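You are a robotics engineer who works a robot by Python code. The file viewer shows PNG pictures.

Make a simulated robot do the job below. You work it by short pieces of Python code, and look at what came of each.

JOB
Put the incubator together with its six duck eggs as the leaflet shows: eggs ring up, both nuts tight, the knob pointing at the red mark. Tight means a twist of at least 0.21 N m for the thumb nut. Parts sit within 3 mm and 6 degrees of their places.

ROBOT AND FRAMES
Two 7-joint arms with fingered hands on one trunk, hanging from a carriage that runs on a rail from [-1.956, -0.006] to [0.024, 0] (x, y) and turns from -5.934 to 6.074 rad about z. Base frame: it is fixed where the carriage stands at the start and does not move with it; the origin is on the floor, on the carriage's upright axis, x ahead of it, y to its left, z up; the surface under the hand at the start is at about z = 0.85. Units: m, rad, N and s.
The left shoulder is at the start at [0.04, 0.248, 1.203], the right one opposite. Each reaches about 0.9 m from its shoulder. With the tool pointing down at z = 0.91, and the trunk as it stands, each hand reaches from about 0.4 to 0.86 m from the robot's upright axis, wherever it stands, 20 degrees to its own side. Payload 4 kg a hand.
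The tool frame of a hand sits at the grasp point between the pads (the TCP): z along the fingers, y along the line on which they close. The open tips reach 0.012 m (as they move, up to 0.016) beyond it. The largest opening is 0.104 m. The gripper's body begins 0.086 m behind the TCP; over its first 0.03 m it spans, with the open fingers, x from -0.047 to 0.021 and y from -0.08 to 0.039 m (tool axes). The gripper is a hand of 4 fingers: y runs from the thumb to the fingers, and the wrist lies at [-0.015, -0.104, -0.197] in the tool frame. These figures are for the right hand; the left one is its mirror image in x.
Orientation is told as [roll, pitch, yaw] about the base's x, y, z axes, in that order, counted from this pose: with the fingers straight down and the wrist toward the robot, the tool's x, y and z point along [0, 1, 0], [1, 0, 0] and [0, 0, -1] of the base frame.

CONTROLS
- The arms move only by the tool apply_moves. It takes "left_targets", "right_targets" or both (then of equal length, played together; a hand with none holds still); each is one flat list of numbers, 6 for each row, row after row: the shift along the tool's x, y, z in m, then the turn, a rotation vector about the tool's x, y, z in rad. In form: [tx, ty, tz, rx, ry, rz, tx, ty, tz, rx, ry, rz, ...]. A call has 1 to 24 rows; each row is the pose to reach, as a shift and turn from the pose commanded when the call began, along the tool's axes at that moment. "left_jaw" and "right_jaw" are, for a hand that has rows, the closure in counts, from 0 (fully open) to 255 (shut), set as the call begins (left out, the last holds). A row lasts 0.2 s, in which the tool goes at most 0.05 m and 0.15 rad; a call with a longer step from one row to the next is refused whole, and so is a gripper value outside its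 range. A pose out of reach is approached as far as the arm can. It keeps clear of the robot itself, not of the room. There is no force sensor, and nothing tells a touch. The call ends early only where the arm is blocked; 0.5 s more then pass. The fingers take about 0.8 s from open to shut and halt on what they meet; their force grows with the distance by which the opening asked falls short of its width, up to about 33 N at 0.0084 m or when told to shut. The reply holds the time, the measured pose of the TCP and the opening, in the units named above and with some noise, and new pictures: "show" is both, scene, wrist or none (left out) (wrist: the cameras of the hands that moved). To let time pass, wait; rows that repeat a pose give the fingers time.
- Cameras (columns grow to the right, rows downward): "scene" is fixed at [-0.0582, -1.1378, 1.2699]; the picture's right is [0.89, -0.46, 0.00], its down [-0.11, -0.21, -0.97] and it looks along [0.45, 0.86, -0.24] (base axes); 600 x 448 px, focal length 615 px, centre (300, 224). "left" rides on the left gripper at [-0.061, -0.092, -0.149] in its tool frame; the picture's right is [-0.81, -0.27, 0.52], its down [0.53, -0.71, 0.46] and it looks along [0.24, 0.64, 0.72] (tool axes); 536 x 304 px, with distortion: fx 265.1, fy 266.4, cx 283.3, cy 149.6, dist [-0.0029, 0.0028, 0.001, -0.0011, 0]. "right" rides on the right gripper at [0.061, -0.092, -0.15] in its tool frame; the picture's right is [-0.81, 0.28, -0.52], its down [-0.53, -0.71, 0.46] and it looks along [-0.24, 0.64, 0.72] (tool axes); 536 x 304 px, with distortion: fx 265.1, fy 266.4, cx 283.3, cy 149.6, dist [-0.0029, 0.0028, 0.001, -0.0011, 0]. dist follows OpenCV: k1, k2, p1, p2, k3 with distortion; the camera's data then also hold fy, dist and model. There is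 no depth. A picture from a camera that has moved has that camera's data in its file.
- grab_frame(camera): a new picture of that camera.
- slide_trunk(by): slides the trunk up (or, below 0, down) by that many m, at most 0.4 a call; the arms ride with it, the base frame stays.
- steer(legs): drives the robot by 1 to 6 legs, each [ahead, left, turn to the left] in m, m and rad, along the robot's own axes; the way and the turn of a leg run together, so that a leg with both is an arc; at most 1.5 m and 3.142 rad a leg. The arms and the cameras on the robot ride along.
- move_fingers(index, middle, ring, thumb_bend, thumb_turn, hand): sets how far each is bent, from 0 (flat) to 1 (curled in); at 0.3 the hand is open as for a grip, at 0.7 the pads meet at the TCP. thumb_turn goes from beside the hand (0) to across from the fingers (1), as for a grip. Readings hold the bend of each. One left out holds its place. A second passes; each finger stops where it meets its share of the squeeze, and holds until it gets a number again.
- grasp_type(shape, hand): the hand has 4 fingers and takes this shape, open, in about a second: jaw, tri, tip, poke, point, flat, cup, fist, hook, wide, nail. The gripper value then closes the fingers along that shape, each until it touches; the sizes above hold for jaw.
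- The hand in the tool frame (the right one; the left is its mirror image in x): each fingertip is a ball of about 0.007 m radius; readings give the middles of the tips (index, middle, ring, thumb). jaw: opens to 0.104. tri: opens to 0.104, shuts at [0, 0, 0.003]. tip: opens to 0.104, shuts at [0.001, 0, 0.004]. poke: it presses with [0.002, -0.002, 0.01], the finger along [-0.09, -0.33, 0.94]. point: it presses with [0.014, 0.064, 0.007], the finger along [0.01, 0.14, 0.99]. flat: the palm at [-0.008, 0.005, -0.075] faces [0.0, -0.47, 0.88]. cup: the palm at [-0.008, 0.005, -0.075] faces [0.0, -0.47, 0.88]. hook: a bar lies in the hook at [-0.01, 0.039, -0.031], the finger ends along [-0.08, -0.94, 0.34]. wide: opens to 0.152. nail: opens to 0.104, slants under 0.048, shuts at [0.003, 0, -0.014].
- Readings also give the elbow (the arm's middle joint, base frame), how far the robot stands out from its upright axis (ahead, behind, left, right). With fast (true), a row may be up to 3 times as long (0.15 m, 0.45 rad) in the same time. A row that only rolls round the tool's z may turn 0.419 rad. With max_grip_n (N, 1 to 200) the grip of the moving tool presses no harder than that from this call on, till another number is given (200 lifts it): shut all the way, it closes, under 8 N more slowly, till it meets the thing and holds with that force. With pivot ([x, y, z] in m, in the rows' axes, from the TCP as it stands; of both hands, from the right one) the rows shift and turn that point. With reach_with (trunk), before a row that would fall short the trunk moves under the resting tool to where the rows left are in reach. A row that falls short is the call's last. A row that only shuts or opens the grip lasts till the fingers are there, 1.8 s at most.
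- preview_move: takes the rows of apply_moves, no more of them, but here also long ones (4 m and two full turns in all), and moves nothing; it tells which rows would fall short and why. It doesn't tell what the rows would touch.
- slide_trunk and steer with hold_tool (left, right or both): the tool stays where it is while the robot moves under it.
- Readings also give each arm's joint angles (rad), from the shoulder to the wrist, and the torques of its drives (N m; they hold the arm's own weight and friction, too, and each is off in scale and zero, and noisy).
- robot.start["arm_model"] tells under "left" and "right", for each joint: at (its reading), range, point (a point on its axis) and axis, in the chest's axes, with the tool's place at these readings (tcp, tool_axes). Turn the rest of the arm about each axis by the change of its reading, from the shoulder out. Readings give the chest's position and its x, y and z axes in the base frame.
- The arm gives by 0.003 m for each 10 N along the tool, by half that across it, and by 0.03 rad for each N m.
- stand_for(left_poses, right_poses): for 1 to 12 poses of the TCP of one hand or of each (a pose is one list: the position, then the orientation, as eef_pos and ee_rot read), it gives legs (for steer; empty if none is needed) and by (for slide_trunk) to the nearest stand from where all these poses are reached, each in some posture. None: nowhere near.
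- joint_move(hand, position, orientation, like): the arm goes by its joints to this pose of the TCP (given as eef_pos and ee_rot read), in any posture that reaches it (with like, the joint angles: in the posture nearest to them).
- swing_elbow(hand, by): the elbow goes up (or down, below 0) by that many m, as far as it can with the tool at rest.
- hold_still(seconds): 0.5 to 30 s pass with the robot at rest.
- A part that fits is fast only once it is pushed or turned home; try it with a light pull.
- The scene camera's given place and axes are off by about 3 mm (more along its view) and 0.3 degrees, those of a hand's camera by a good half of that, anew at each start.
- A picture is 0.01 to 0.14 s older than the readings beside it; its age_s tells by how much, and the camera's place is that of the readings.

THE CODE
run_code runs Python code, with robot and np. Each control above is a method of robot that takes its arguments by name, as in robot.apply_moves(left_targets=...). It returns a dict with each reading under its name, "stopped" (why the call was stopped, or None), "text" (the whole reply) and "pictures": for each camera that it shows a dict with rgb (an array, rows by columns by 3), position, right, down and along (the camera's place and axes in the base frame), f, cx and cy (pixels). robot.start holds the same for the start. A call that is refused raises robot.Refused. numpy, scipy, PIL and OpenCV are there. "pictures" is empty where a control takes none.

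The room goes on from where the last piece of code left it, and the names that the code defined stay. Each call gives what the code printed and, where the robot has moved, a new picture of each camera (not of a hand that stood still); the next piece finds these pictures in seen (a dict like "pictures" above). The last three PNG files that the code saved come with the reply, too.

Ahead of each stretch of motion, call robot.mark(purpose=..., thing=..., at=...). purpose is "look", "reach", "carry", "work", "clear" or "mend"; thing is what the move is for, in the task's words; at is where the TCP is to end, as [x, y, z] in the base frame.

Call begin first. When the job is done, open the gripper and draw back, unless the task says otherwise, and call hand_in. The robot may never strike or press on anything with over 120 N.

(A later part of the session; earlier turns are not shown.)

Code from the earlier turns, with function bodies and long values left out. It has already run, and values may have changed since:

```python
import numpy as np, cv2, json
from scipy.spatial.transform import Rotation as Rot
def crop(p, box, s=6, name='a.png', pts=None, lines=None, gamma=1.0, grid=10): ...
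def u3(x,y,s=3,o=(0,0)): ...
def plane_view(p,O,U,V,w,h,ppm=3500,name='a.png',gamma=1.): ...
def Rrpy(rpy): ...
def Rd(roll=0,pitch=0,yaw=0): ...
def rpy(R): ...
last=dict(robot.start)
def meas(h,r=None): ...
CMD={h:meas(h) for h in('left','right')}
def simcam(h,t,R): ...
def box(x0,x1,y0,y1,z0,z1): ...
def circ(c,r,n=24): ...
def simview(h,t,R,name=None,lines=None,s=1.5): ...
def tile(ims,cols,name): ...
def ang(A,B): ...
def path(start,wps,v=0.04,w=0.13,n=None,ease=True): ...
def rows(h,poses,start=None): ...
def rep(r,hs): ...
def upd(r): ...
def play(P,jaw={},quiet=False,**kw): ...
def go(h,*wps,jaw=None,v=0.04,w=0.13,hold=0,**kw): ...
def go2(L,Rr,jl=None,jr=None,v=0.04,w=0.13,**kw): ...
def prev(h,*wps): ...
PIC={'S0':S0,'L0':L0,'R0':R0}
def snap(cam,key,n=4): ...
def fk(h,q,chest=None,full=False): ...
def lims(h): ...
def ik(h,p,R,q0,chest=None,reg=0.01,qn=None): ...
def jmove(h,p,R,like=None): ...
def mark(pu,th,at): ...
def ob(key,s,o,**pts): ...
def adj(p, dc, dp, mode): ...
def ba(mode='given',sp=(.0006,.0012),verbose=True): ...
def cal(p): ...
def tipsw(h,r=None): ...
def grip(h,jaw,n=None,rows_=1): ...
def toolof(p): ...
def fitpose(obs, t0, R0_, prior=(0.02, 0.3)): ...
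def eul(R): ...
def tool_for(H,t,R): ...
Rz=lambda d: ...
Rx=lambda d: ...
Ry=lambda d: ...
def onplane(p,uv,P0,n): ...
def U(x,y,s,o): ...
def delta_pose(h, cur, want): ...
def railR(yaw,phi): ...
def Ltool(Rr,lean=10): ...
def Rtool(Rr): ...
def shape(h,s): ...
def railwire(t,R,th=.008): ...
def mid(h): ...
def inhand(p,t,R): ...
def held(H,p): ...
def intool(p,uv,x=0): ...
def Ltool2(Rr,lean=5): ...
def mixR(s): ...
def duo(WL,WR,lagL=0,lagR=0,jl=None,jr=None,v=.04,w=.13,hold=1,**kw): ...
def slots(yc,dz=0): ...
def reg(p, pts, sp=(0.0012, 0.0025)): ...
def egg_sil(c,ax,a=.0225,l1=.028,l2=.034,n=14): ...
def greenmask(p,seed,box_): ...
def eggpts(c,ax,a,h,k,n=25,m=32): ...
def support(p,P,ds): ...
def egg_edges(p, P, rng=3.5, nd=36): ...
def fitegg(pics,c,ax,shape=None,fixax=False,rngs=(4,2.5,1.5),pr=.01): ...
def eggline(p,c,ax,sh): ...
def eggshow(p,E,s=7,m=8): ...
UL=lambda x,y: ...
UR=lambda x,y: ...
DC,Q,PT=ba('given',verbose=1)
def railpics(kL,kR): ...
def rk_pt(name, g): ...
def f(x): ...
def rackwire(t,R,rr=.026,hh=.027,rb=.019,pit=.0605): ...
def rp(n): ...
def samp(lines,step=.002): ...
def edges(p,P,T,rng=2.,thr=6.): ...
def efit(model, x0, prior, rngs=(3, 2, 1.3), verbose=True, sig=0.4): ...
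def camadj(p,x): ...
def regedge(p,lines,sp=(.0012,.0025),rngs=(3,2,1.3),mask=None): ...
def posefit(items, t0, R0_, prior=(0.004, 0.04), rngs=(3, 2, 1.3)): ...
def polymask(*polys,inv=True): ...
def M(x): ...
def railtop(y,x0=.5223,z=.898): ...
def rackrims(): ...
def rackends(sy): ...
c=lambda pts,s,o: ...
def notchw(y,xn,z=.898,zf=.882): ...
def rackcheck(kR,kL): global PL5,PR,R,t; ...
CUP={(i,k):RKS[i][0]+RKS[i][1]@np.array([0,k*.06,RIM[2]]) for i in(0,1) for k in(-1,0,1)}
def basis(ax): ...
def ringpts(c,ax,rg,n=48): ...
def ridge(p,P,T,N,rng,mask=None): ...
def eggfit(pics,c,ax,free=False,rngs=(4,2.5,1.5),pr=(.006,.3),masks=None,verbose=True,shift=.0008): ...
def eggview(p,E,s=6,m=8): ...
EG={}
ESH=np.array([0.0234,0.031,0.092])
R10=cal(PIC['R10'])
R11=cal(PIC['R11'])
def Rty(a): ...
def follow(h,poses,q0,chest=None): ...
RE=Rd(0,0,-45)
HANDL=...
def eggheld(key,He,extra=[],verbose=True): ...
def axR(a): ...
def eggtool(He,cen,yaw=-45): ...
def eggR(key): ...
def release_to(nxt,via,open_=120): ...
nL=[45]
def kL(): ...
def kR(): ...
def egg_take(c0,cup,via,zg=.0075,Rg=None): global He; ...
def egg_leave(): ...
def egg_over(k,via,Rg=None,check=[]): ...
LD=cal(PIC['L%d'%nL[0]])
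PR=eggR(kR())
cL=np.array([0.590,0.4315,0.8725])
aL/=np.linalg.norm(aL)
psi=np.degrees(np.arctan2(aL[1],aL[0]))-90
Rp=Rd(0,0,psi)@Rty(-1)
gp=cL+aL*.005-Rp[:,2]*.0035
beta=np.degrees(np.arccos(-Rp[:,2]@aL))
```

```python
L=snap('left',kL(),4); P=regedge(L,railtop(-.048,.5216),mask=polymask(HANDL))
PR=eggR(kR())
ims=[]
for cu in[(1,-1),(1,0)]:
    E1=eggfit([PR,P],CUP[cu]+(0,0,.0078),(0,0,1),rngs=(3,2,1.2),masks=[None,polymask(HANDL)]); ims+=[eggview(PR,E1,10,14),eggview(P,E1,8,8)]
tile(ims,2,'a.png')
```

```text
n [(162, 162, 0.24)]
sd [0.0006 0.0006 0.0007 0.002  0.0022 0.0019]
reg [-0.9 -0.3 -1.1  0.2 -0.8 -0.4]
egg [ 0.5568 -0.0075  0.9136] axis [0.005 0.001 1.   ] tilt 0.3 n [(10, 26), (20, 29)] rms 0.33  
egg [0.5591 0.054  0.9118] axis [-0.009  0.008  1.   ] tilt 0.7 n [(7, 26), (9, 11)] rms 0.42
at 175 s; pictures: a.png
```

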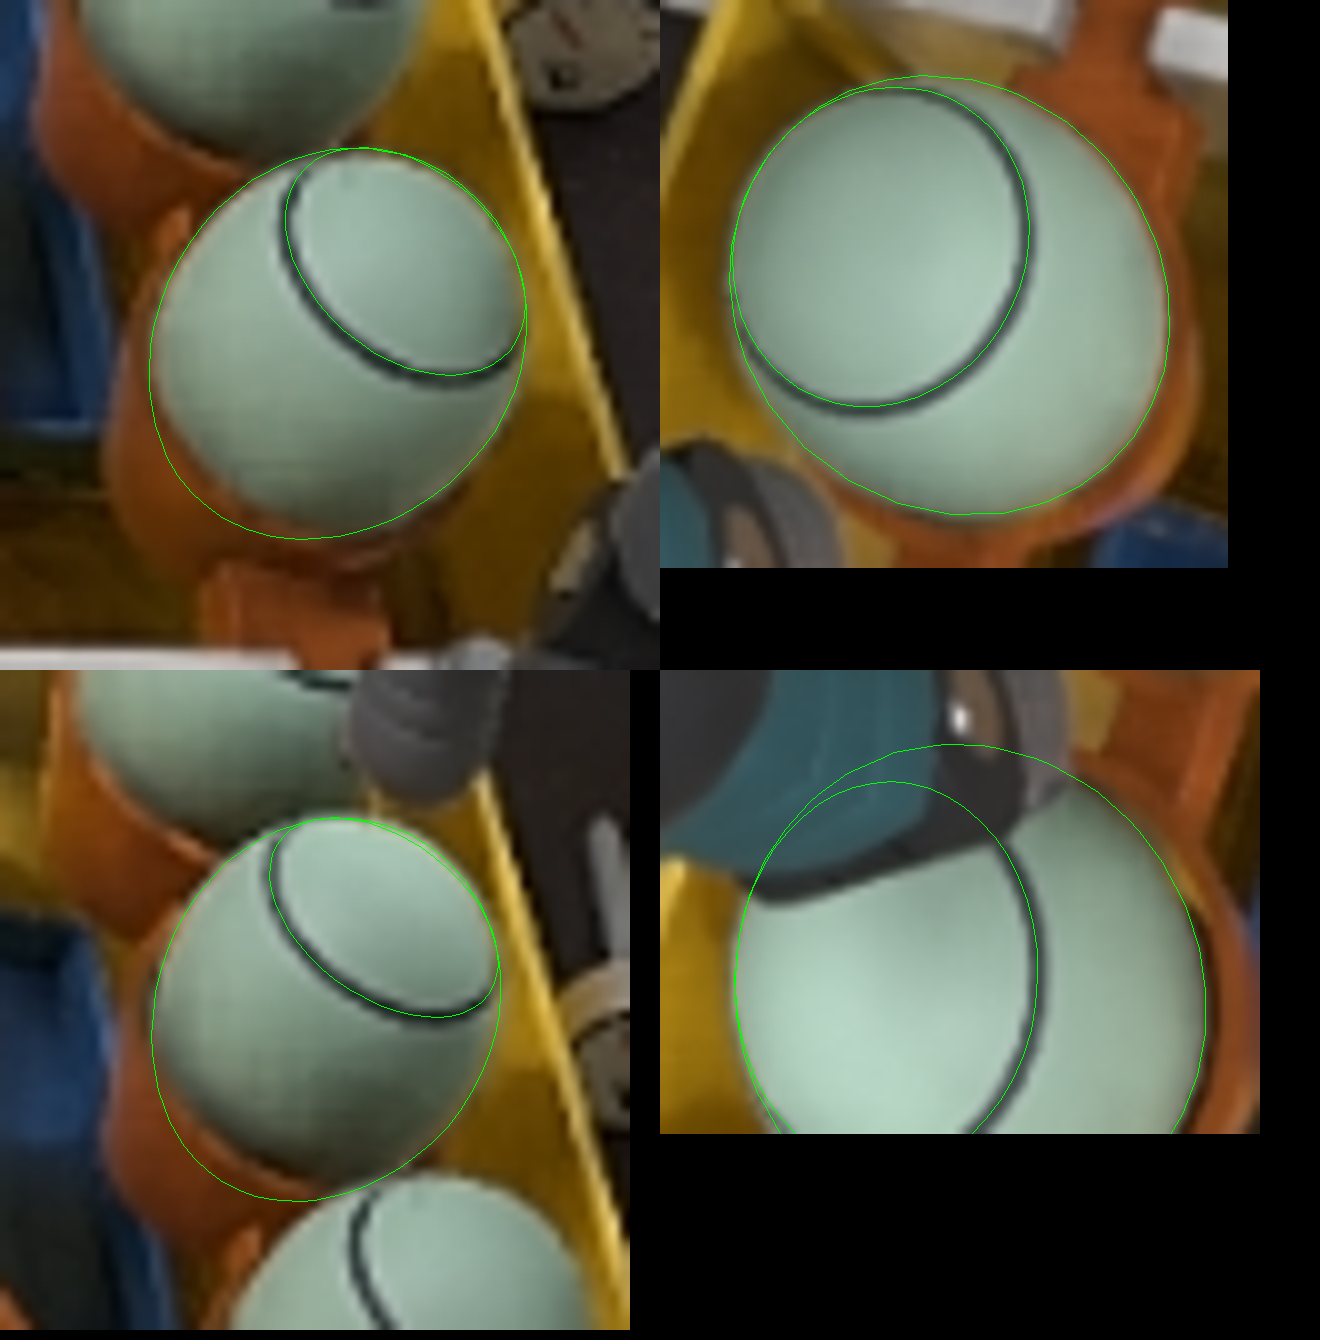

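```python
mark('reach','lying duck egg',gp)
r=go('left',((0.55,0.19,1.008),Rd(0,0,-65)),((0.585,0.39,0.97),Rd(0,0,-104)),(gp+(0,0,.05),Rp),hold=2)
L=snap('left',kL(),4); P=cal(L)
E=eggfit([P],*EG['L'],pr=(np.array([.006,.006,.0005]),np.array([.1,.1,.2])),shift=1e-5,masks=[polymask(HANDL)])
E2=eggfit([P,LD,R10],*EG['L'],shift=.001,masks=[polymask(HANDL),polymask(HANDL),None])
print(tipsw('left').round(4))
eggview(P,E,9,20).save('a.png')
```

```text
left t=178.1 pos [0.5964 0.4278 0.929 ] rpy [  -1.    -0.3 -110.5] err mm [ 1.7 -2.   2.5] deg [-0.3  0.1 -0.2] w 0.0555 q [1.27, 0.59, -0.82, 0.43, 1.49, -1.94, -2.06]
egg [0.5893 0.4294 0.8729] axis [ 0.915 -0.387  0.114] tilt 83.5 n [(20, 8)] rms 0.62  
egg [0.5896 0.4304 0.8728] axis [ 0.926 -0.361  0.112] tilt 83.5 n [(22, 8), (24, 0), (30, 20)] rms 0.62  
[[0.5765 0.3985 0.9247]
 [0.5908 0.392  0.9254]
 [0.6227 0.4257 0.9835]
 [0.6091 0.4611 0.9248]]
at 178 s; pictures: scene, left, a.png
```

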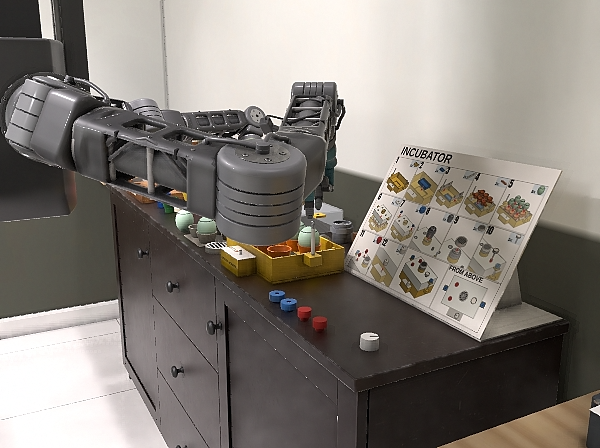

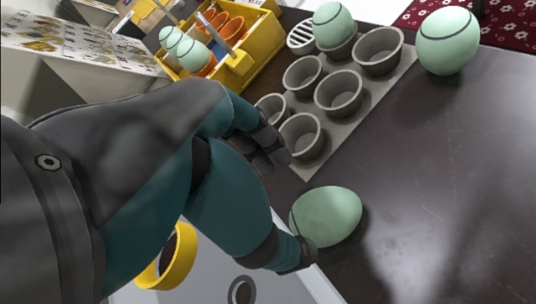

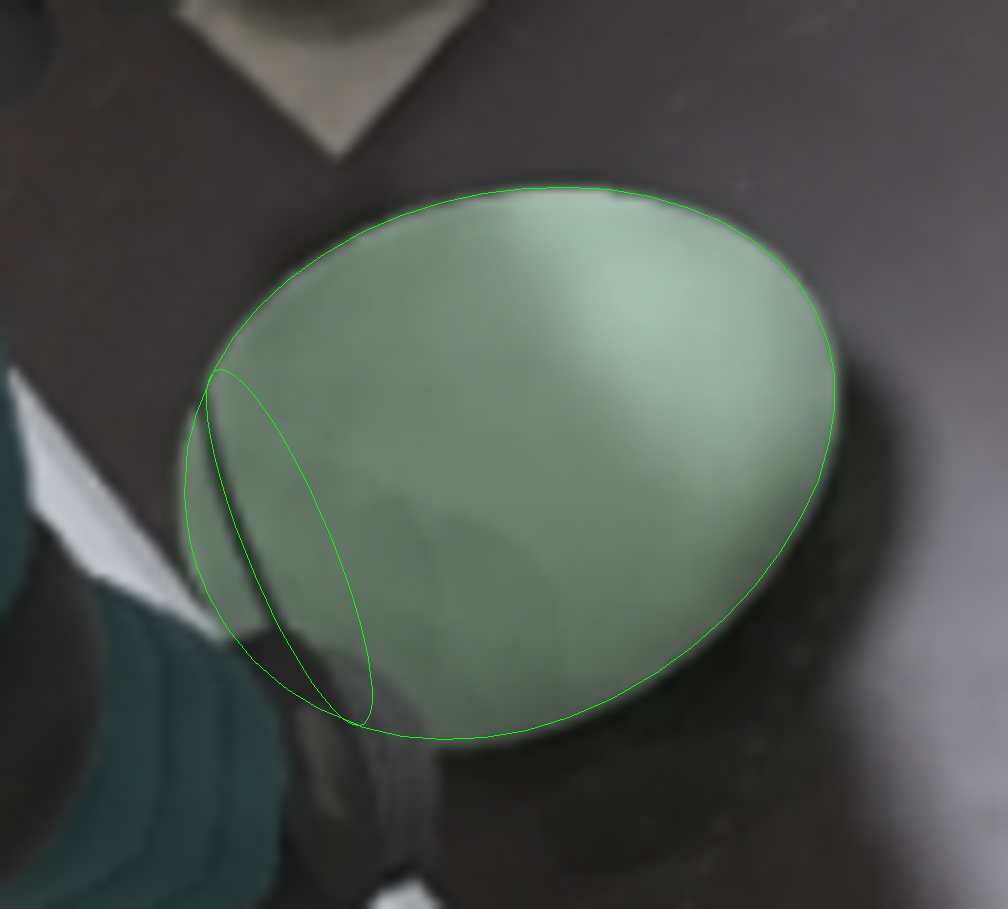

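```python
cL=np.array([0.5895,0.430,0.8728]); aL=np.array([0.922,-0.37,0.113]); aL/=np.linalg.norm(aL); EG['L']=(cL,aL)
Rp=Rd(0,0,-111.3)@Rty(-1)
g2=np.array([0.5922,0.4297,0.8752])
r=go('left',(g2+(0,0,.025),Rp),(g2,Rp),v=.016,hold=2)
print(tipsw('left').round(4))
L=snap('left',kL(),3); P=cal(L)
E=eggfit([P],*EG['L'],pr=(np.array([.003,.003,.0005]),np.array([.03,.03,.05])),shift=1e-5,masks=[polymask(HANDL)])
print('egg in tool',inhand(P,E[0],axR(E[1]))[0])
eggview(P,E,8,25).save('a.png')
```

```text
left t=179.6 pos [0.5912 0.4326 0.8763] rpy [  -1.    -0.1 -111.2] err mm [-1.   2.9  1.1] deg [-0.1 -0.   0.1] w 0.0555 q [1.26, 0.51, -0.83, 0.25, 1.44, -1.87, -2.22]
[[0.571  0.4035 0.8718]
 [0.5852 0.3968 0.8725]
 [0.6173 0.4299 0.9309]
 [0.6043 0.4657 0.8723]]
egg [0.5885 0.4312 0.8728] axis [ 0.916 -0.385  0.116] tilt 83.3 n [(12, 0)] rms 0.44  
egg in tool [-0.0025  0.0033  0.0013]
at 180 s; pictures: scene, left, a.png
```

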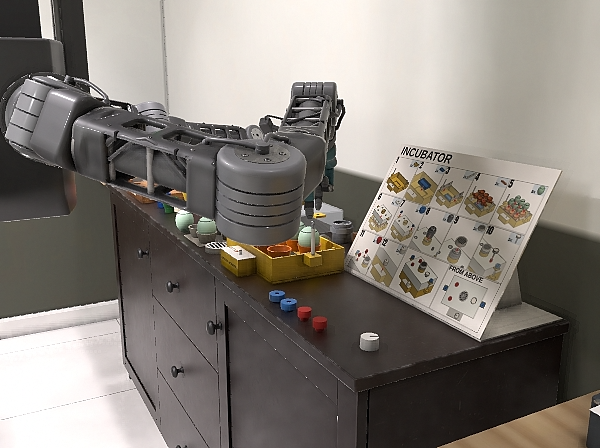

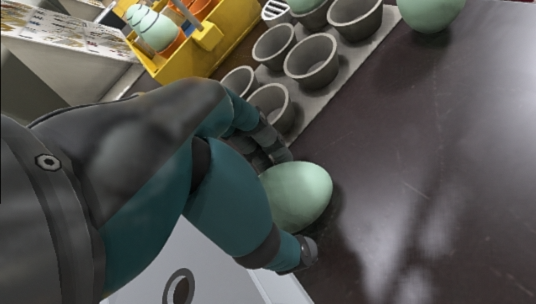

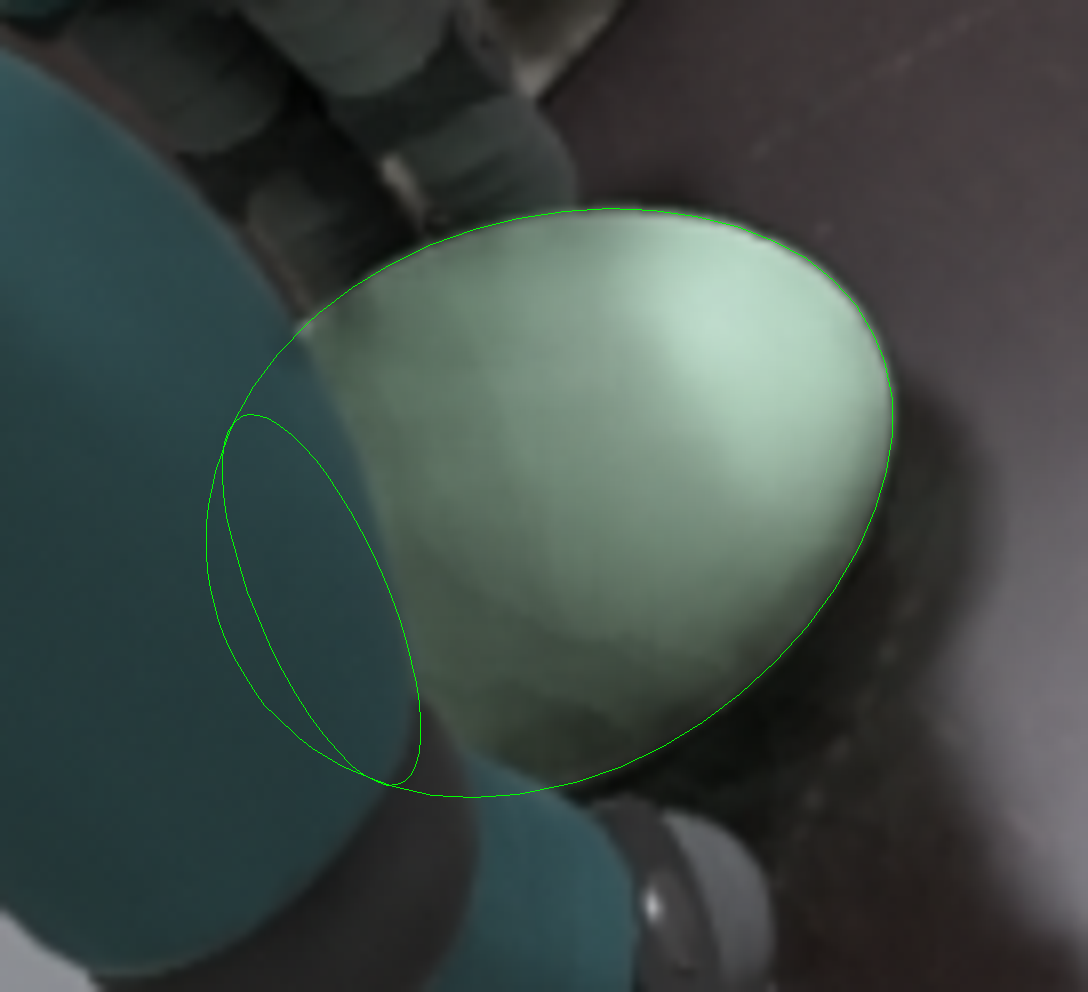

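```python
grip('left',255,7)
L=snap('left',kL(),2); He=inhand(L,E[0],axR(E[1])); He=(He[0]*np.array([1,.3,1]),He[1])
assert .036<last['left_width']<.049
mark('carry','lying duck egg',CUP[(0,1)]+(0,0,.018))
r=go('left',(g2+(-.001,0,.008),Rp),(g2+(-.008,-.002,.035),Rp),v=.014,hold=1)
P,E=eggheld(kL(),He); He=inhand(P,E[0],axR(E[1])); print('in hand',He[0],He[1][:,2],last['left_fingertips'])
eggview(P,E,8,25).save('a.png')
```

```text
left t=180.7 pos [0.5912 0.4327 0.8763] rpy [  -1.    -0.1 -111.2] err mm [-1.   3.   1.1] deg [-0.1 -0.   0.1] w 0.041 q [1.26, 0.51, -0.83, 0.25, 1.44, -1.87, -2.22]
tips [[-0.0092, 0.0272, 0.0035], [0.0091, 0.0264, 0.0036], [0.0252, -0.0065, -0.0572], [0.0001, -0.0295, 0.0026]] [0.55, 0.55, 0.96, 0.54, 1.0]
left t=182.1 pos [0.5849 0.4286 0.9097] rpy [  -1.     0.1 -111.2] err mm [ 0.7  0.9 -0.5] deg [ 0.  -0.   0.1] w 0.0408 q [1.17, 0.65, -0.76, 0.6, 1.51, -1.93, -2.01]
egg [0.5807 0.4306 0.9089] axis [ 0.918 -0.38   0.115] tilt 83.4 n [(14, 0)] rms 0.34  
in hand [-0.0032  0.0008  0.0009] [ 0.9908  0.0248 -0.1328] [[-0.0087, 0.0269, 0.0045], [0.0091, 0.0264, 0.0036], [0.025, -0.004, -0.0651], [0.0001, -0.0295, 0.0026]]
at 182 s; pictures: scene, left, a.png
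```

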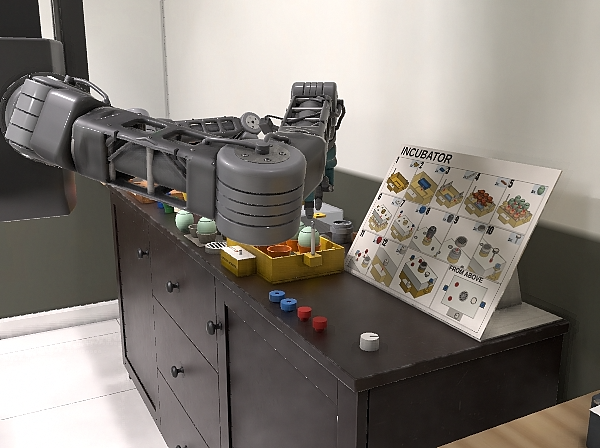

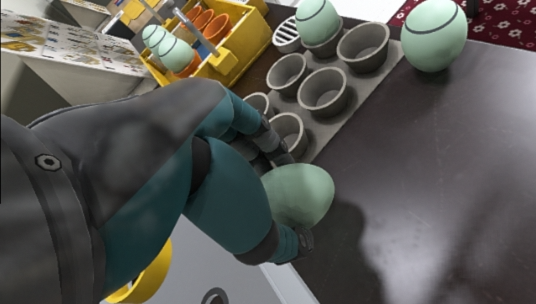

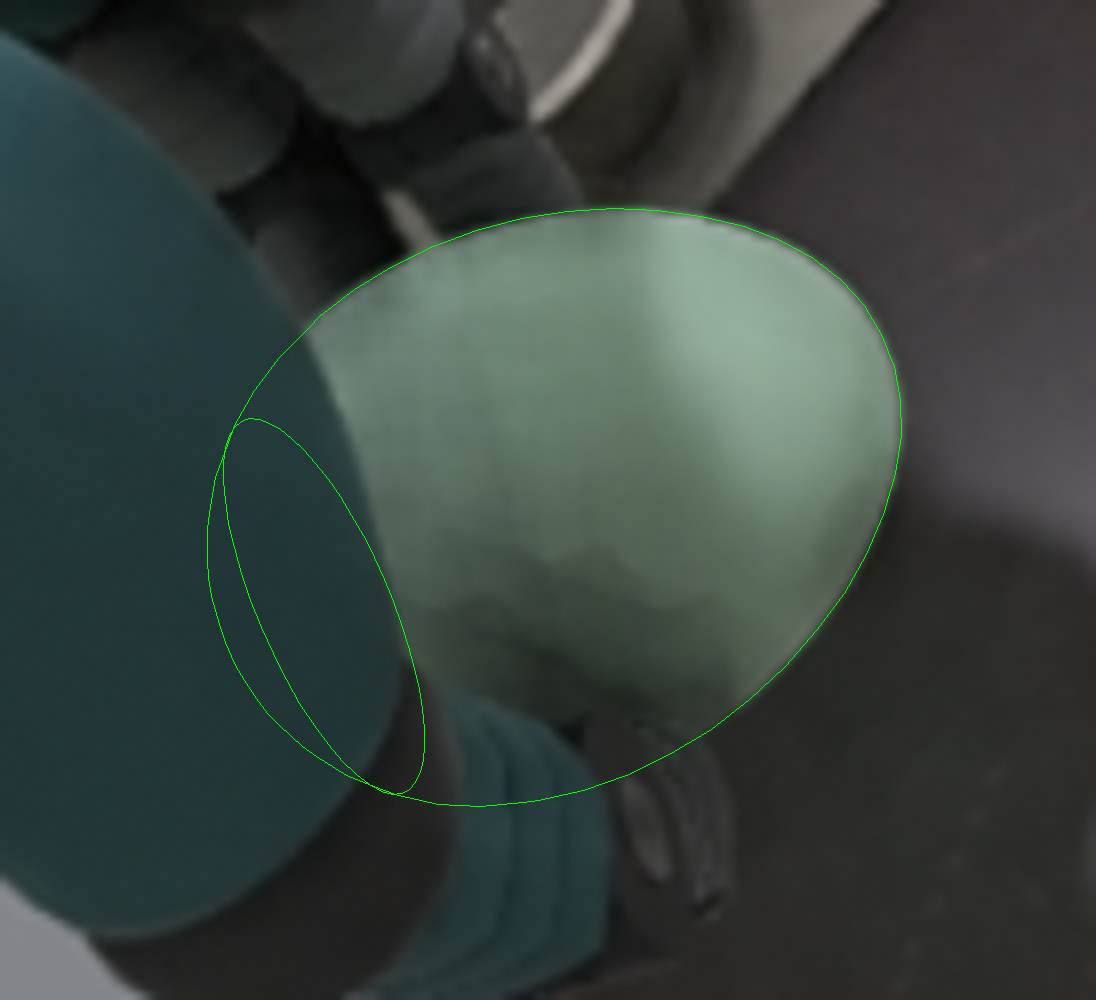

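```python
ps=-72; Rq=Rd(0,0,ps)@Rty(80); print('egg axis',Rq@He[1][:,2])
Rq=Rot.from_rotvec(Rq[:,2]*0).as_matrix()@Rq
cen=CUP[(0,1)]+(0,0,.0085+.022); tp=cen-Rq@He[0]; print(tp)
WP=[((0.565,0.41,0.97),Rd(0,0,-104)@Rty(8)),((0.49,0.27,1.025),Rd(0,0,-80)@Rty(42)),((0.478,0.17,1.015),Rd(0,0,ps)@Rty(65)),(tp+(0,0,.045),Rq),(tp,Rq)]
r=prev('left',*WP)
assert 'every row is in reach' in r['text']
r=go('left',*WP,v=.035,w=.11,hold=2); print(r['left_elbow'],r['left_fingertips'])
PR=eggR(kR()); P,E=eggheld(kL(),He,extra=[(PR,None)]); print('cup',CUP[(0,1)])
tile([eggview(P,E,6,20),eggview(PR,E,10,14)],2,'a.png')
crop(PR,(60,0,300,150),7,'b.png',grid=0,gamma=.8)
```

```text
egg axis [ 0.0469 -0.0108  0.9988]
[0.4845 0.112  0.9381]
left hand would fall short: row 3, 4 (row 3: joint 4 at its end (1 is at the shoulder); short by 0.029 m and 0.122 rad; another posture of the arm reaches the last pose; with reach_with the robot looks for a place from which the rows are in reach)
left fingertips at the last pose, as now bent (base frame): [[0.495, 0.087, 0.93], [0.498, 0.088, 0.946], [0.426, 0.098, 0.974], [0.478, 0.141, 0.938]]
Traceback (most recent call last):
  File "code118", line 6, in <module>
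    assert 'every row is in reach' in r['text']
           ^^^^^^^^^^^^^^^^^^^^^^^^^^^^^^^^^^^^
AssertionError
at 182 s; pictures: scene
```

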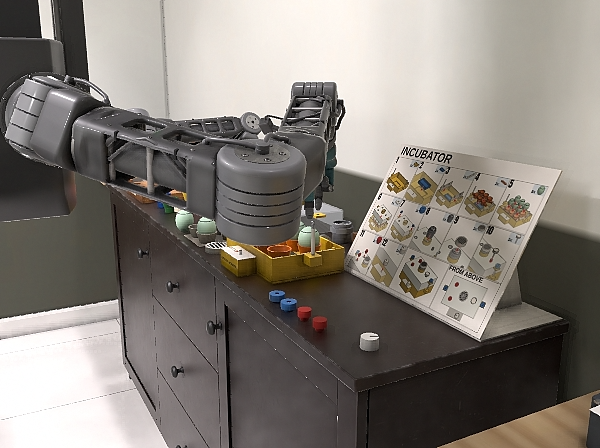

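```python
sh=np.array([0.04,0.248,1.203])
def wdist(WP):
    P=path(CMD['left'],WP,v=.03,w=.1); return [round(float(np.linalg.norm(p_+R_@np.array([.015,-.104,-.197])-sh)),3) for p_,R_ in P]
for ps in(-72,-80,-88):
    Rq=Rd(0,0,ps)@Rty(80); tp=cen-Rq@He[0]
    WP=[((0.57,0.41,0.97),Rd(0,0,-106)@Rty(6)),((0.535,0.26,1.022),Rd(0,0,-95)@Rty(35)),((0.52,0.16,1.02),Rd(0,0,ps-5)@Rty(55)),(tp+(0.008,0,.04),Rd(0,0,ps)@Rty(71)),(tp+(0,0,.012),Rq),(tp,Rq)]
    print(ps,wdist(WP)); r=prev('left',*WP)
```

```text
-72 [0.653, 0.63, 0.605, 0.571, 0.536, 0.502, 0.469, 0.436, 0.406, 0.379, 0.355, 0.334, 0.318, 0.306, 0.299, 0.3, 0.308, 0.321, 0.33]
every row is in reach
left fingertips at the last pose, as now bent (base frame): [[0.495, 0.087, 0.93], [0.498, 0.088, 0.946], [0.426, 0.098, 0.974], [0.478, 0.141, 0.938]]
-80 [0.652, 0.63, 0.604, 0.569, 0.535, 0.5, 0.467, 0.434, 0.403, 0.376, 0.351, 0.331, 0.314, 0.304, 0.301, 0.307, 0.319, 0.328]
every row is in reach
left fingertips at the last pose, as now bent (base frame): [[0.492, 0.086, 0.93], [0.495, 0.087, 0.946], [0.425, 0.106, 0.974], [0.482, 0.141, 0.938]]
-88 [0.652, 0.628, 0.601, 0.565, 0.529, 0.494, 0.459, 0.425, 0.397, 0.371, 0.349, 0.331, 0.316, 0.308, 0.311, 0.323, 0.332]
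every row is in reach
left fingertips at the last pose, as now bent (base frame): [[0.488, 0.086, 0.93], [0.491, 0.086, 0.946], [0.425, 0.114, 0.974], [0.487, 0.142, 0.938]]
at 182 s; pictures: scene
```

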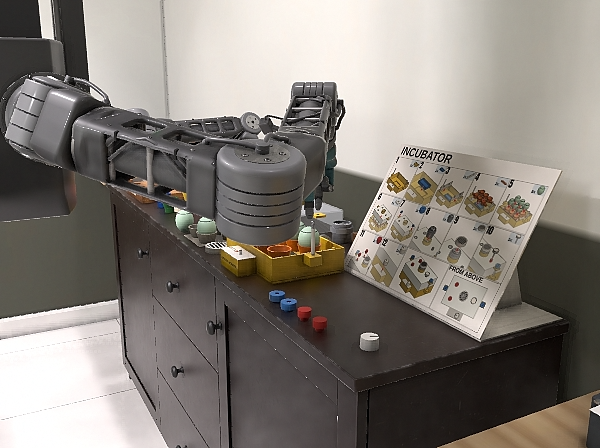

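```python
ps=-78; Rq=Rd(0,0,ps)@Rty(80); tp=cen-Rq@He[0]
WP=[((0.57,0.41,0.97),Rd(0,0,-106)@Rty(6)),((0.535,0.26,1.024),Rd(0,0,-95)@Rty(35)),((0.52,0.16,1.022),Rd(0,0,ps-5)@Rty(55)),(tp+(0.008,0,.04),Rd(0,0,ps)@Rty(71)),(tp+(0,0,.012),Rq),(tp,Rq)]
r=go('left',*WP,v=.033,w=.11,hold=2); print(r['left_elbow'],r['left_fingertips'])
PR=eggR(kR()); P,E=eggheld(kL(),He,extra=[(PR,None)]); print('cup',CUP[(0,1)])
tile([eggview(P,E,6,20),eggview(PR,E,10,14)],2,'a.png')
crop(PR,(60,0,300,150),7,'b.png',grid=0,gamma=.8)
```

```text
left t=186.0 pos [0.483  0.1109 0.9366] rpy [ 80.2   0.  -78. ] err mm [-1.6 -1.1 -1.5] deg [ 0.  -0.2  0. ] w 0.0409 q [-0.05, 0.7, -0.65, 2.32, -0.45, -0.58, -0.53]
[0.0495, 0.444, 0.9406] [[-0.0087, 0.0269, 0.0045], [0.0091, 0.0264, 0.0036], [0.025, -0.004, -0.0651], [-0.0011, -0.0296, 0.0029]]
egg [0.4862 0.1109 0.9363] axis [-0.007  0.008  1.   ] tilt 0.6 n [(0, 0), (6, 18)] rms 0.32  
cup [0.4851 0.1114 0.9044]
at 186 s; pictures: scene, left, a.png, b.png
```

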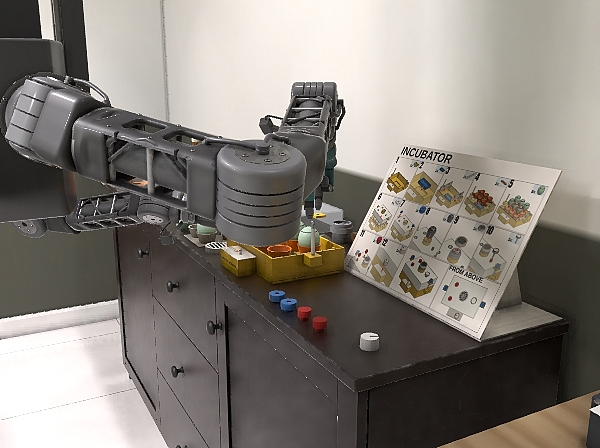

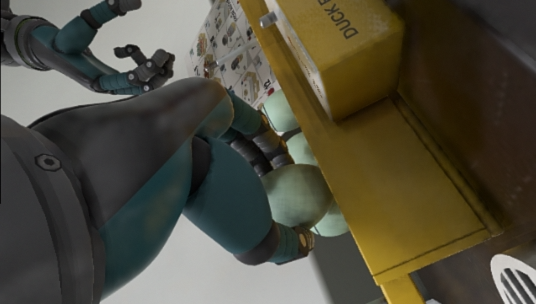

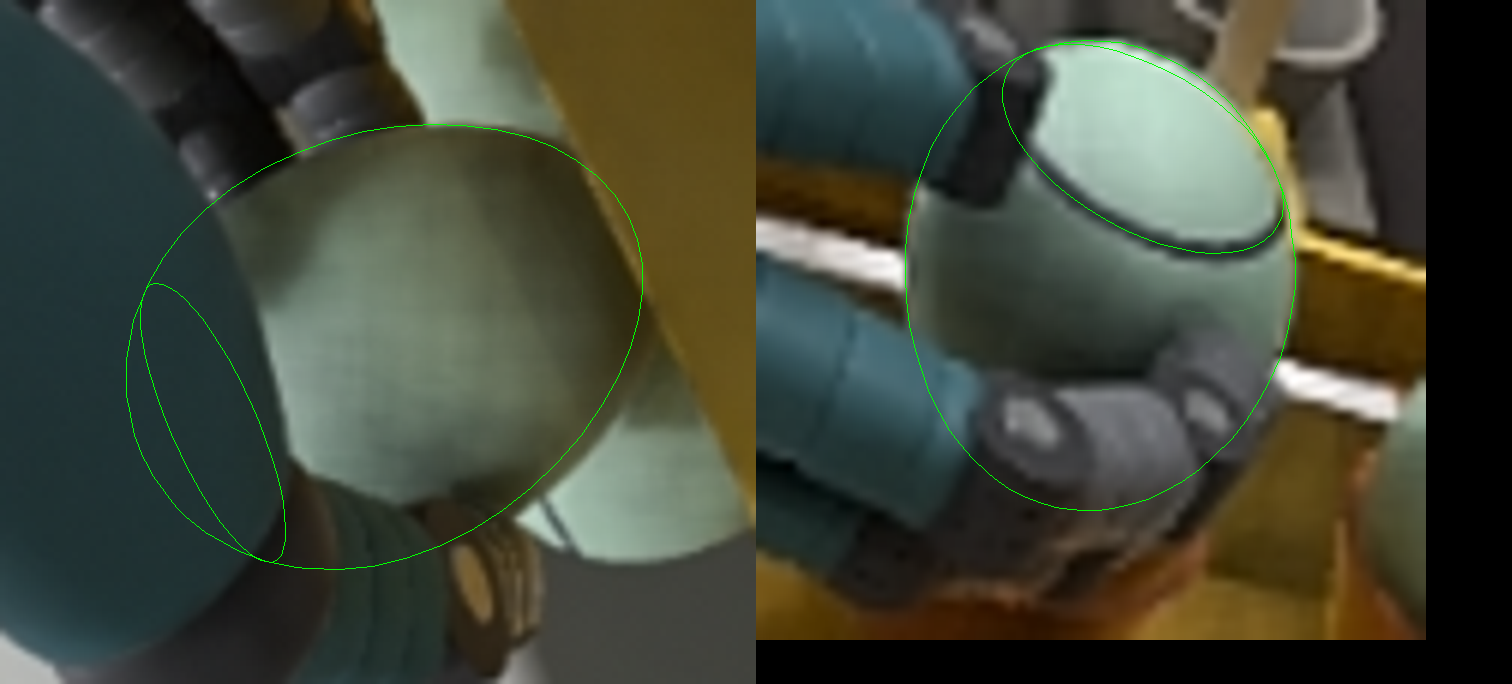

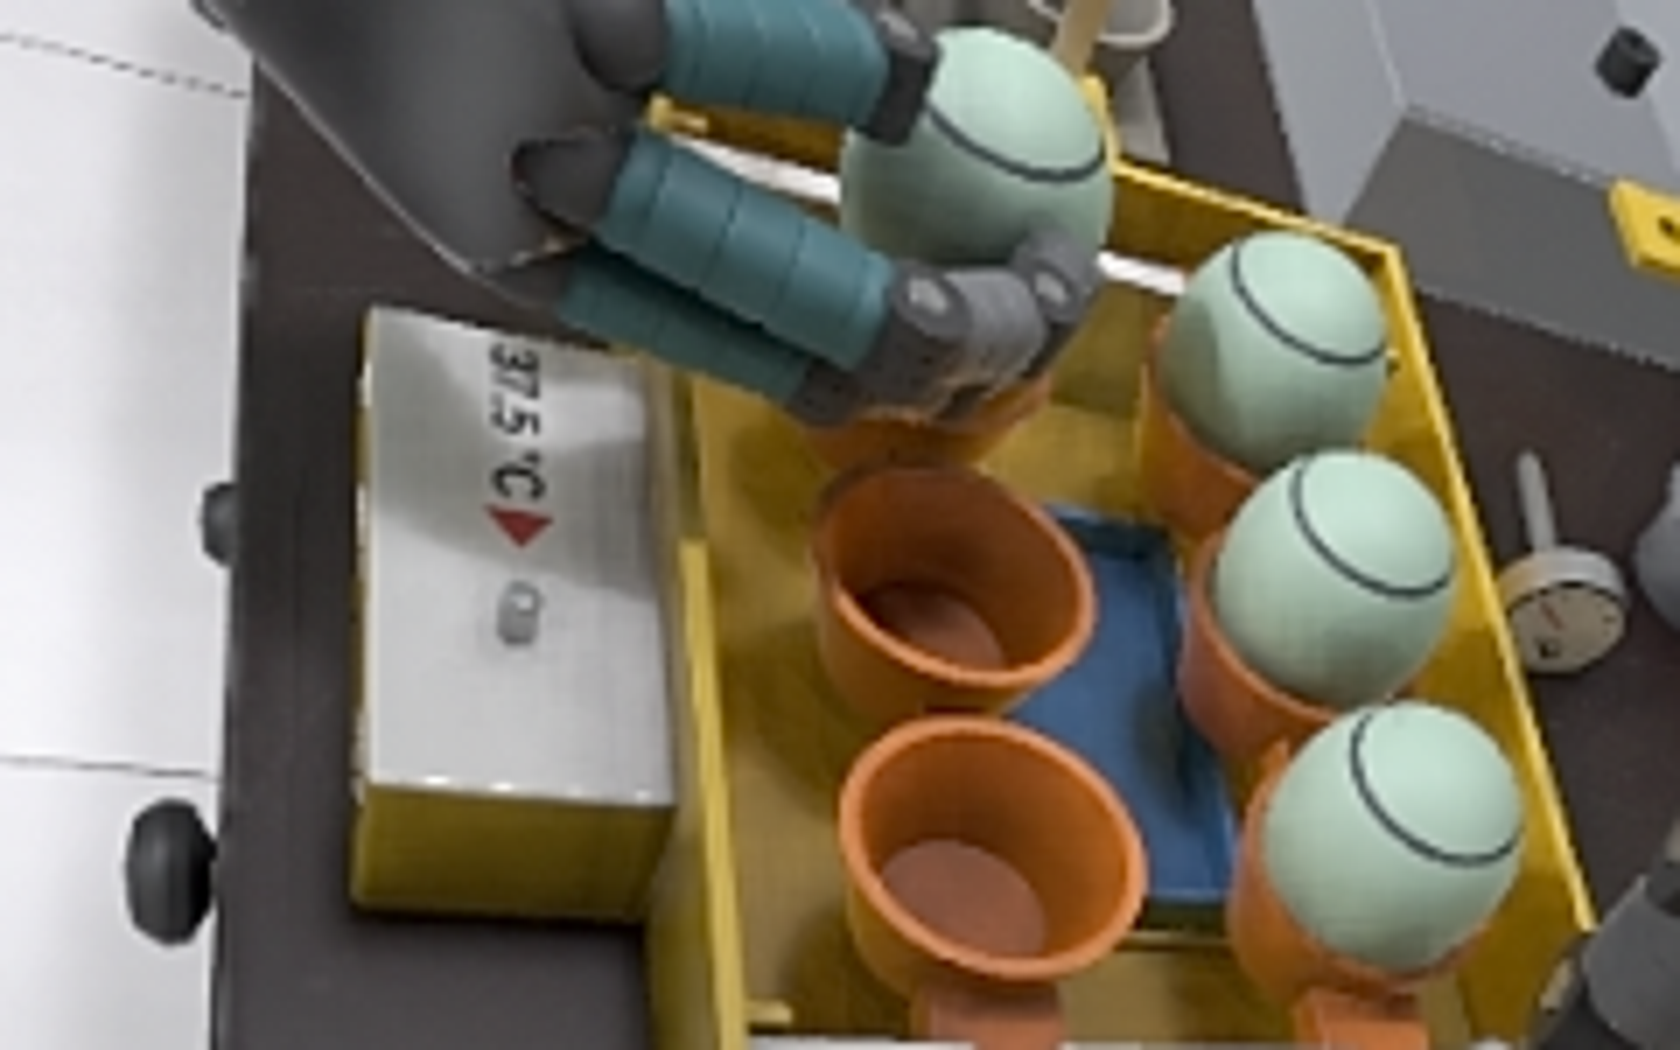

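```python
p0,RT=CMD['left']
r=go('left',(p0+np.array([0.0,0.0005,-0.016]),None),v=.007,hold=2); print(tipsw('left').round(4),r['left_joint torques'])
PR=eggR(kR()); P,E=eggheld(kL(),He,extra=[(PR,None)]); print('cup',CUP[(0,1)])
tile([crop(P,(200,80,400,280),4,None,grid=0,gamma=.7),crop(PR,(150,0,250,100),8,None,grid=0,gamma=.7)],2,'a.png')
```

```text
left t=187.2 pos [0.4842 0.1121 0.9212] rpy [ 80.2   0.1 -78. ] err mm [-0.4 -0.4 -0.9] deg [ 0.1 -0.1  0. ] w 0.0401 q [-0.09, 0.68, -0.64, 2.28, -0.49, -0.54, -0.51]
[[0.4927 0.0864 0.9118]
 [0.4947 0.0873 0.9295]
 [0.4248 0.1035 0.957 ]
 [0.4805 0.1406 0.9195]] [7.1, 3.16, 3.67, 9.97, -0.26, 0.64, -0.17]
egg [0.4873 0.1139 0.9197] axis [ 0.005 -0.004  1.   ] tilt 0.4 n [(0, 0), (4, 17)] rms 0.16  
cup [0.4851 0.1114 0.9044]
at 187 s; pictures: scene, left, a.png
```

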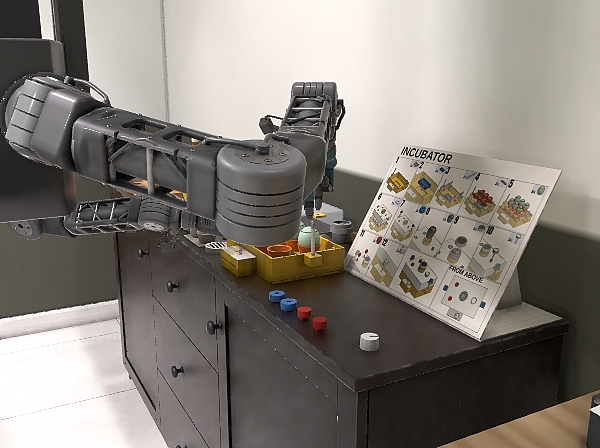

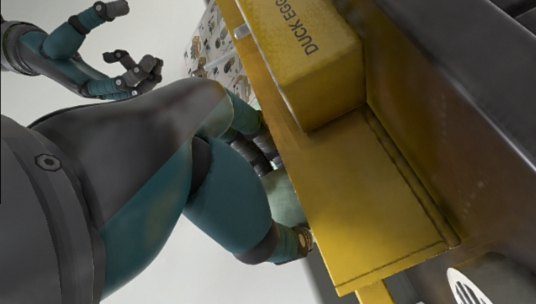

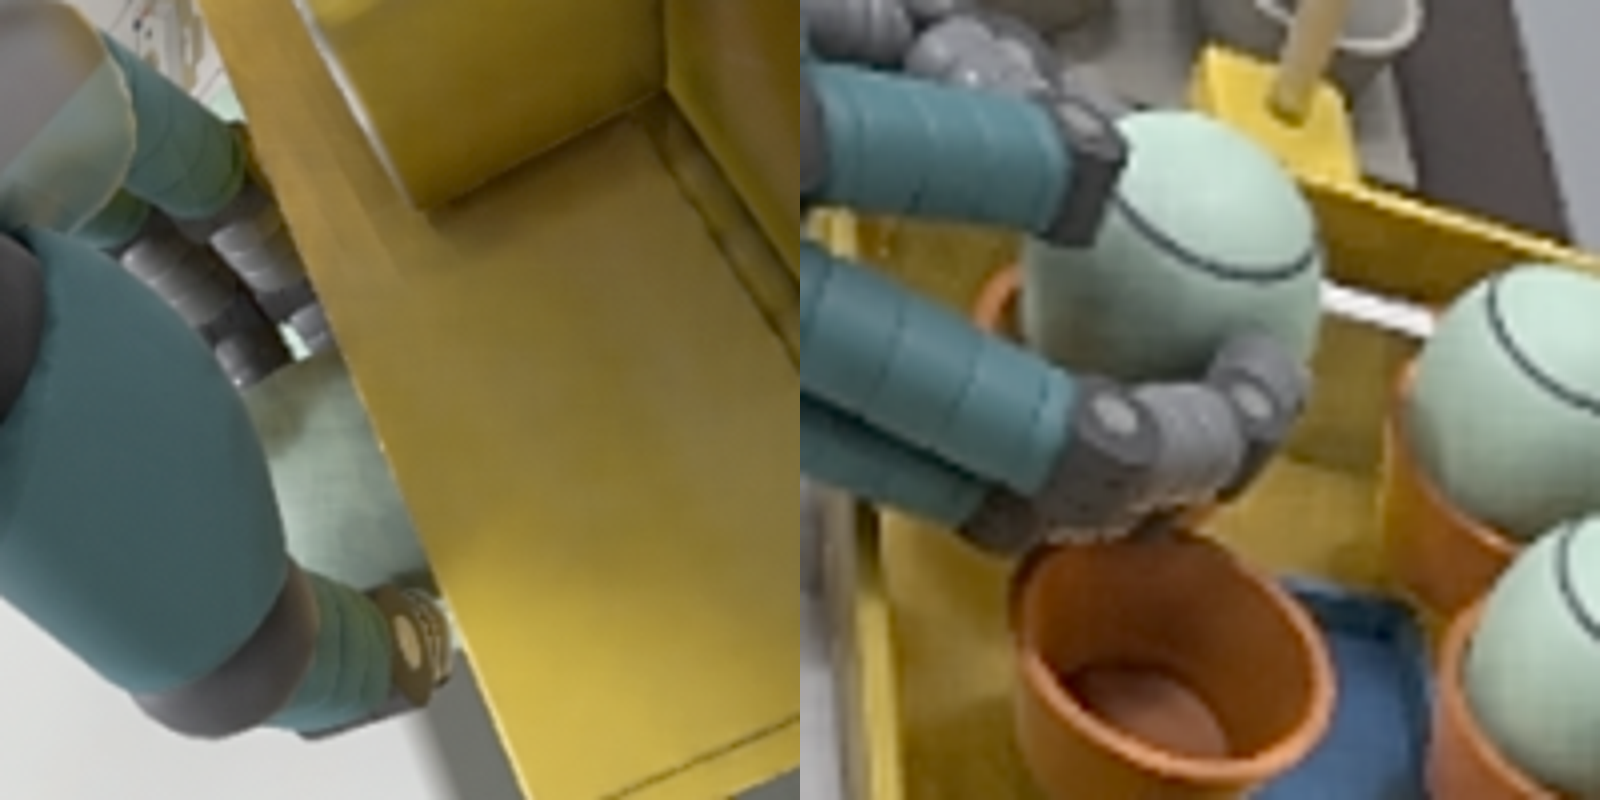

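```python
p0,RT=CMD['left']
mark('clear','duck egg',p0+np.array([0.008,0,.055]))
P_=[(p0,RT),(p0+np.array([0,0,.001]),RT),(p0+np.array([0,0,.012]),RT),(p0+np.array([0.002,0,.034]),Rd(0,0,-78)@Rty(77)),(p0+np.array([0.008,0,.055]),Rd(0,0,-78)@Rty(71))]
r=play({'left':P_},{'left':120})
PR=eggR(kR()); E1=eggfit([PR],CUP[(0,1)]+(0,0,.0078),(0,0,1),pr=(np.array([.002,.002,.001]),.2))
crop(PR,(150,0,290,150),7,'a.png',grid=0,gamma=.7,lines=eggline(PR,*E1,ESH))
cS=EG['S'][0]
WP=[((0.512,0.16,1.015),Rd(0,0,-78)@Rty(52)),((0.46,0.30,1.015),Rd(0,0,-60)@Rty(20)),(cS+(0.005,-0.01,.09),RE),(cS+(0,0,.052),RE)]
print(wdist(WP)); r=prev('left',*WP)
```

```text
left t=189.3 pos [0.4924 0.1126 0.9778] rpy [ 70.9   0.1 -77.9] err mm [-0.2  0.1  0.7] deg [0.1 0.1 0.1] w 0.0557 q [0.17, 0.77, -0.68, 2.41, -0.06, -0.83, -0.58]
egg [0.4857 0.1119 0.9123] axis [-0.013  0.053  0.998] tilt 3.1 n [(6, 17)] rms 0.52  
[0.299, 0.298, 0.303, 0.313, 0.311, 0.311, 0.314, 0.319, 0.326, 0.335, 0.345, 0.353, 0.364, 0.377, 0.391, 0.398, 0.401]
every row is in reach
left fingertips at the last pose, as now bent (base frame): [[0.427, 0.383, 0.931], [0.439, 0.396, 0.931], [0.421, 0.437, 0.991], [0.383, 0.439, 0.932]]
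at 189 s; pictures: scene, left, a.png
```

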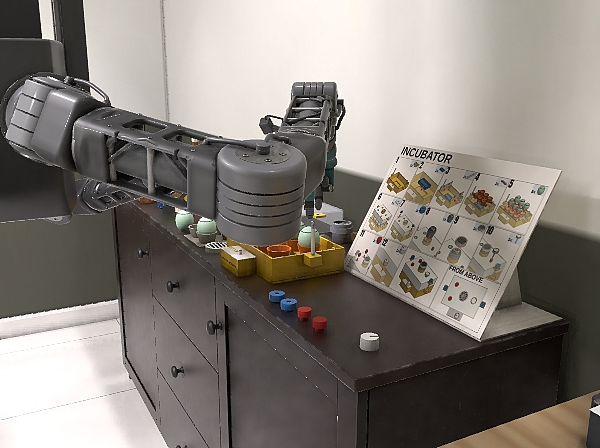

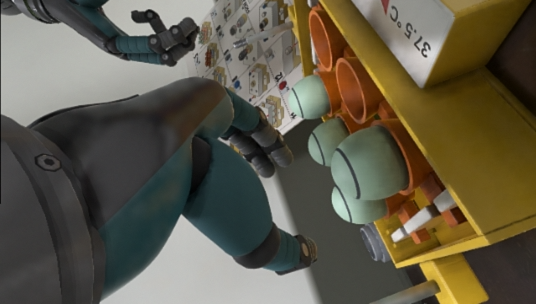

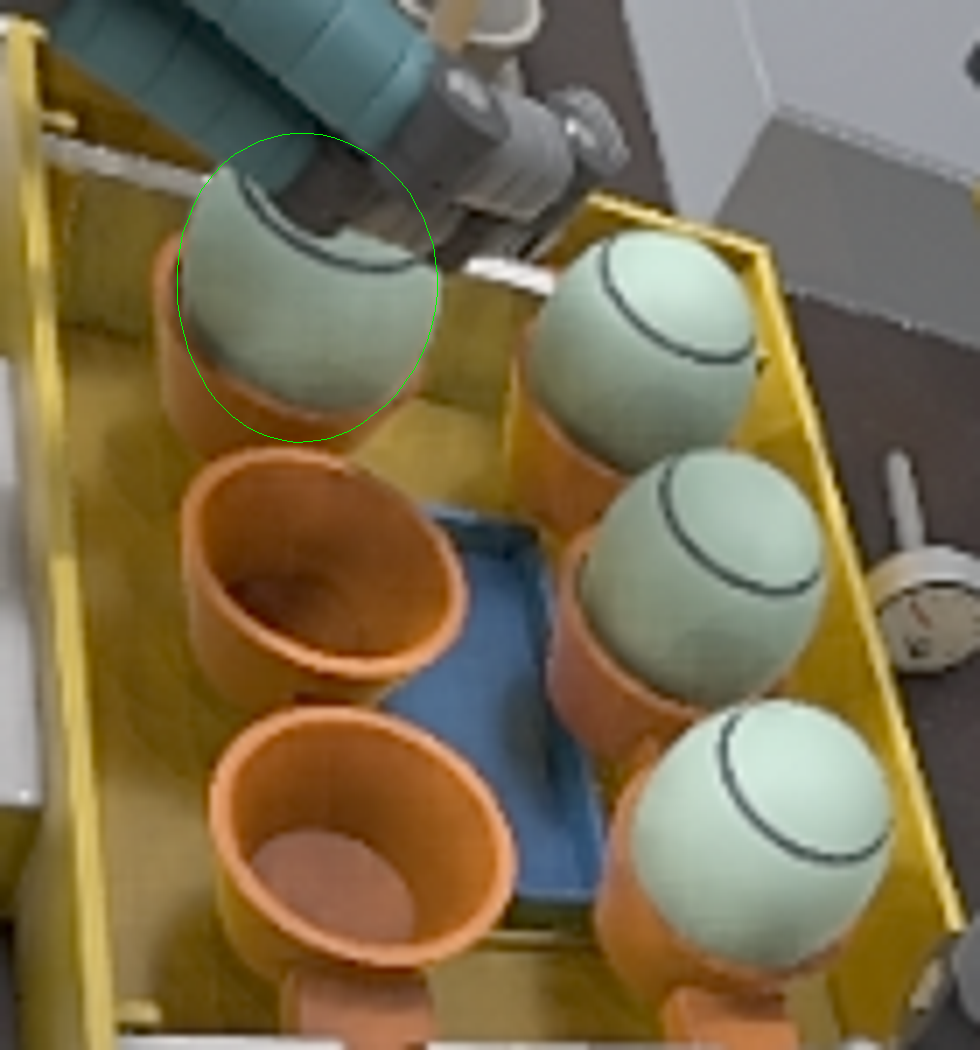

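```python
L=snap('left',kL(),3); P=cal(L)
E1=eggfit([PR,P],CUP[(0,1)]+(0,0,.0078),(0,0,1),masks=[None,polymask(HANDL)],shift=.001)
mark('reach','duck egg',cS+(0,0,.0075))
r=go('left',*WP,v=.038,w=.125,hold=2); print(r['left_elbow'])
L=snap('left',kL(),3); P2=cal(L)
E=eggfit([P2],*EG['S'],pr=(np.array([.004,.004,.002]),.05),shift=1e-5,masks=[polymask(HANDL)])
tile([eggview(P,E1),eggview(P2,E)],2,'a.png')
```

```text
egg [0.4862 0.1129 0.9117] axis [-0.034  0.024  0.999] tilt 2.4 n [(7, 17), (6, 22)] rms 0.45  
left t=192.6 pos [0.4065 0.4138 0.9325] rpy [  0.1  -0.1 -45.1] err mm [-1.6  0.2 -2.3] deg [ 0.  -0.1 -0.1] w 0.0557 q [-0.41, 1.02, 0.52, 2.07, 1.5, -1.3, -0.61]
[0.0034, 0.5338, 1.045]
egg [0.4076 0.4113 0.8831] axis [ 0.004 -0.004  1.   ] tilt 0.4 n [(29, 24)] rms 0.42
at 193 s; pictures: scene, left, a.png
```

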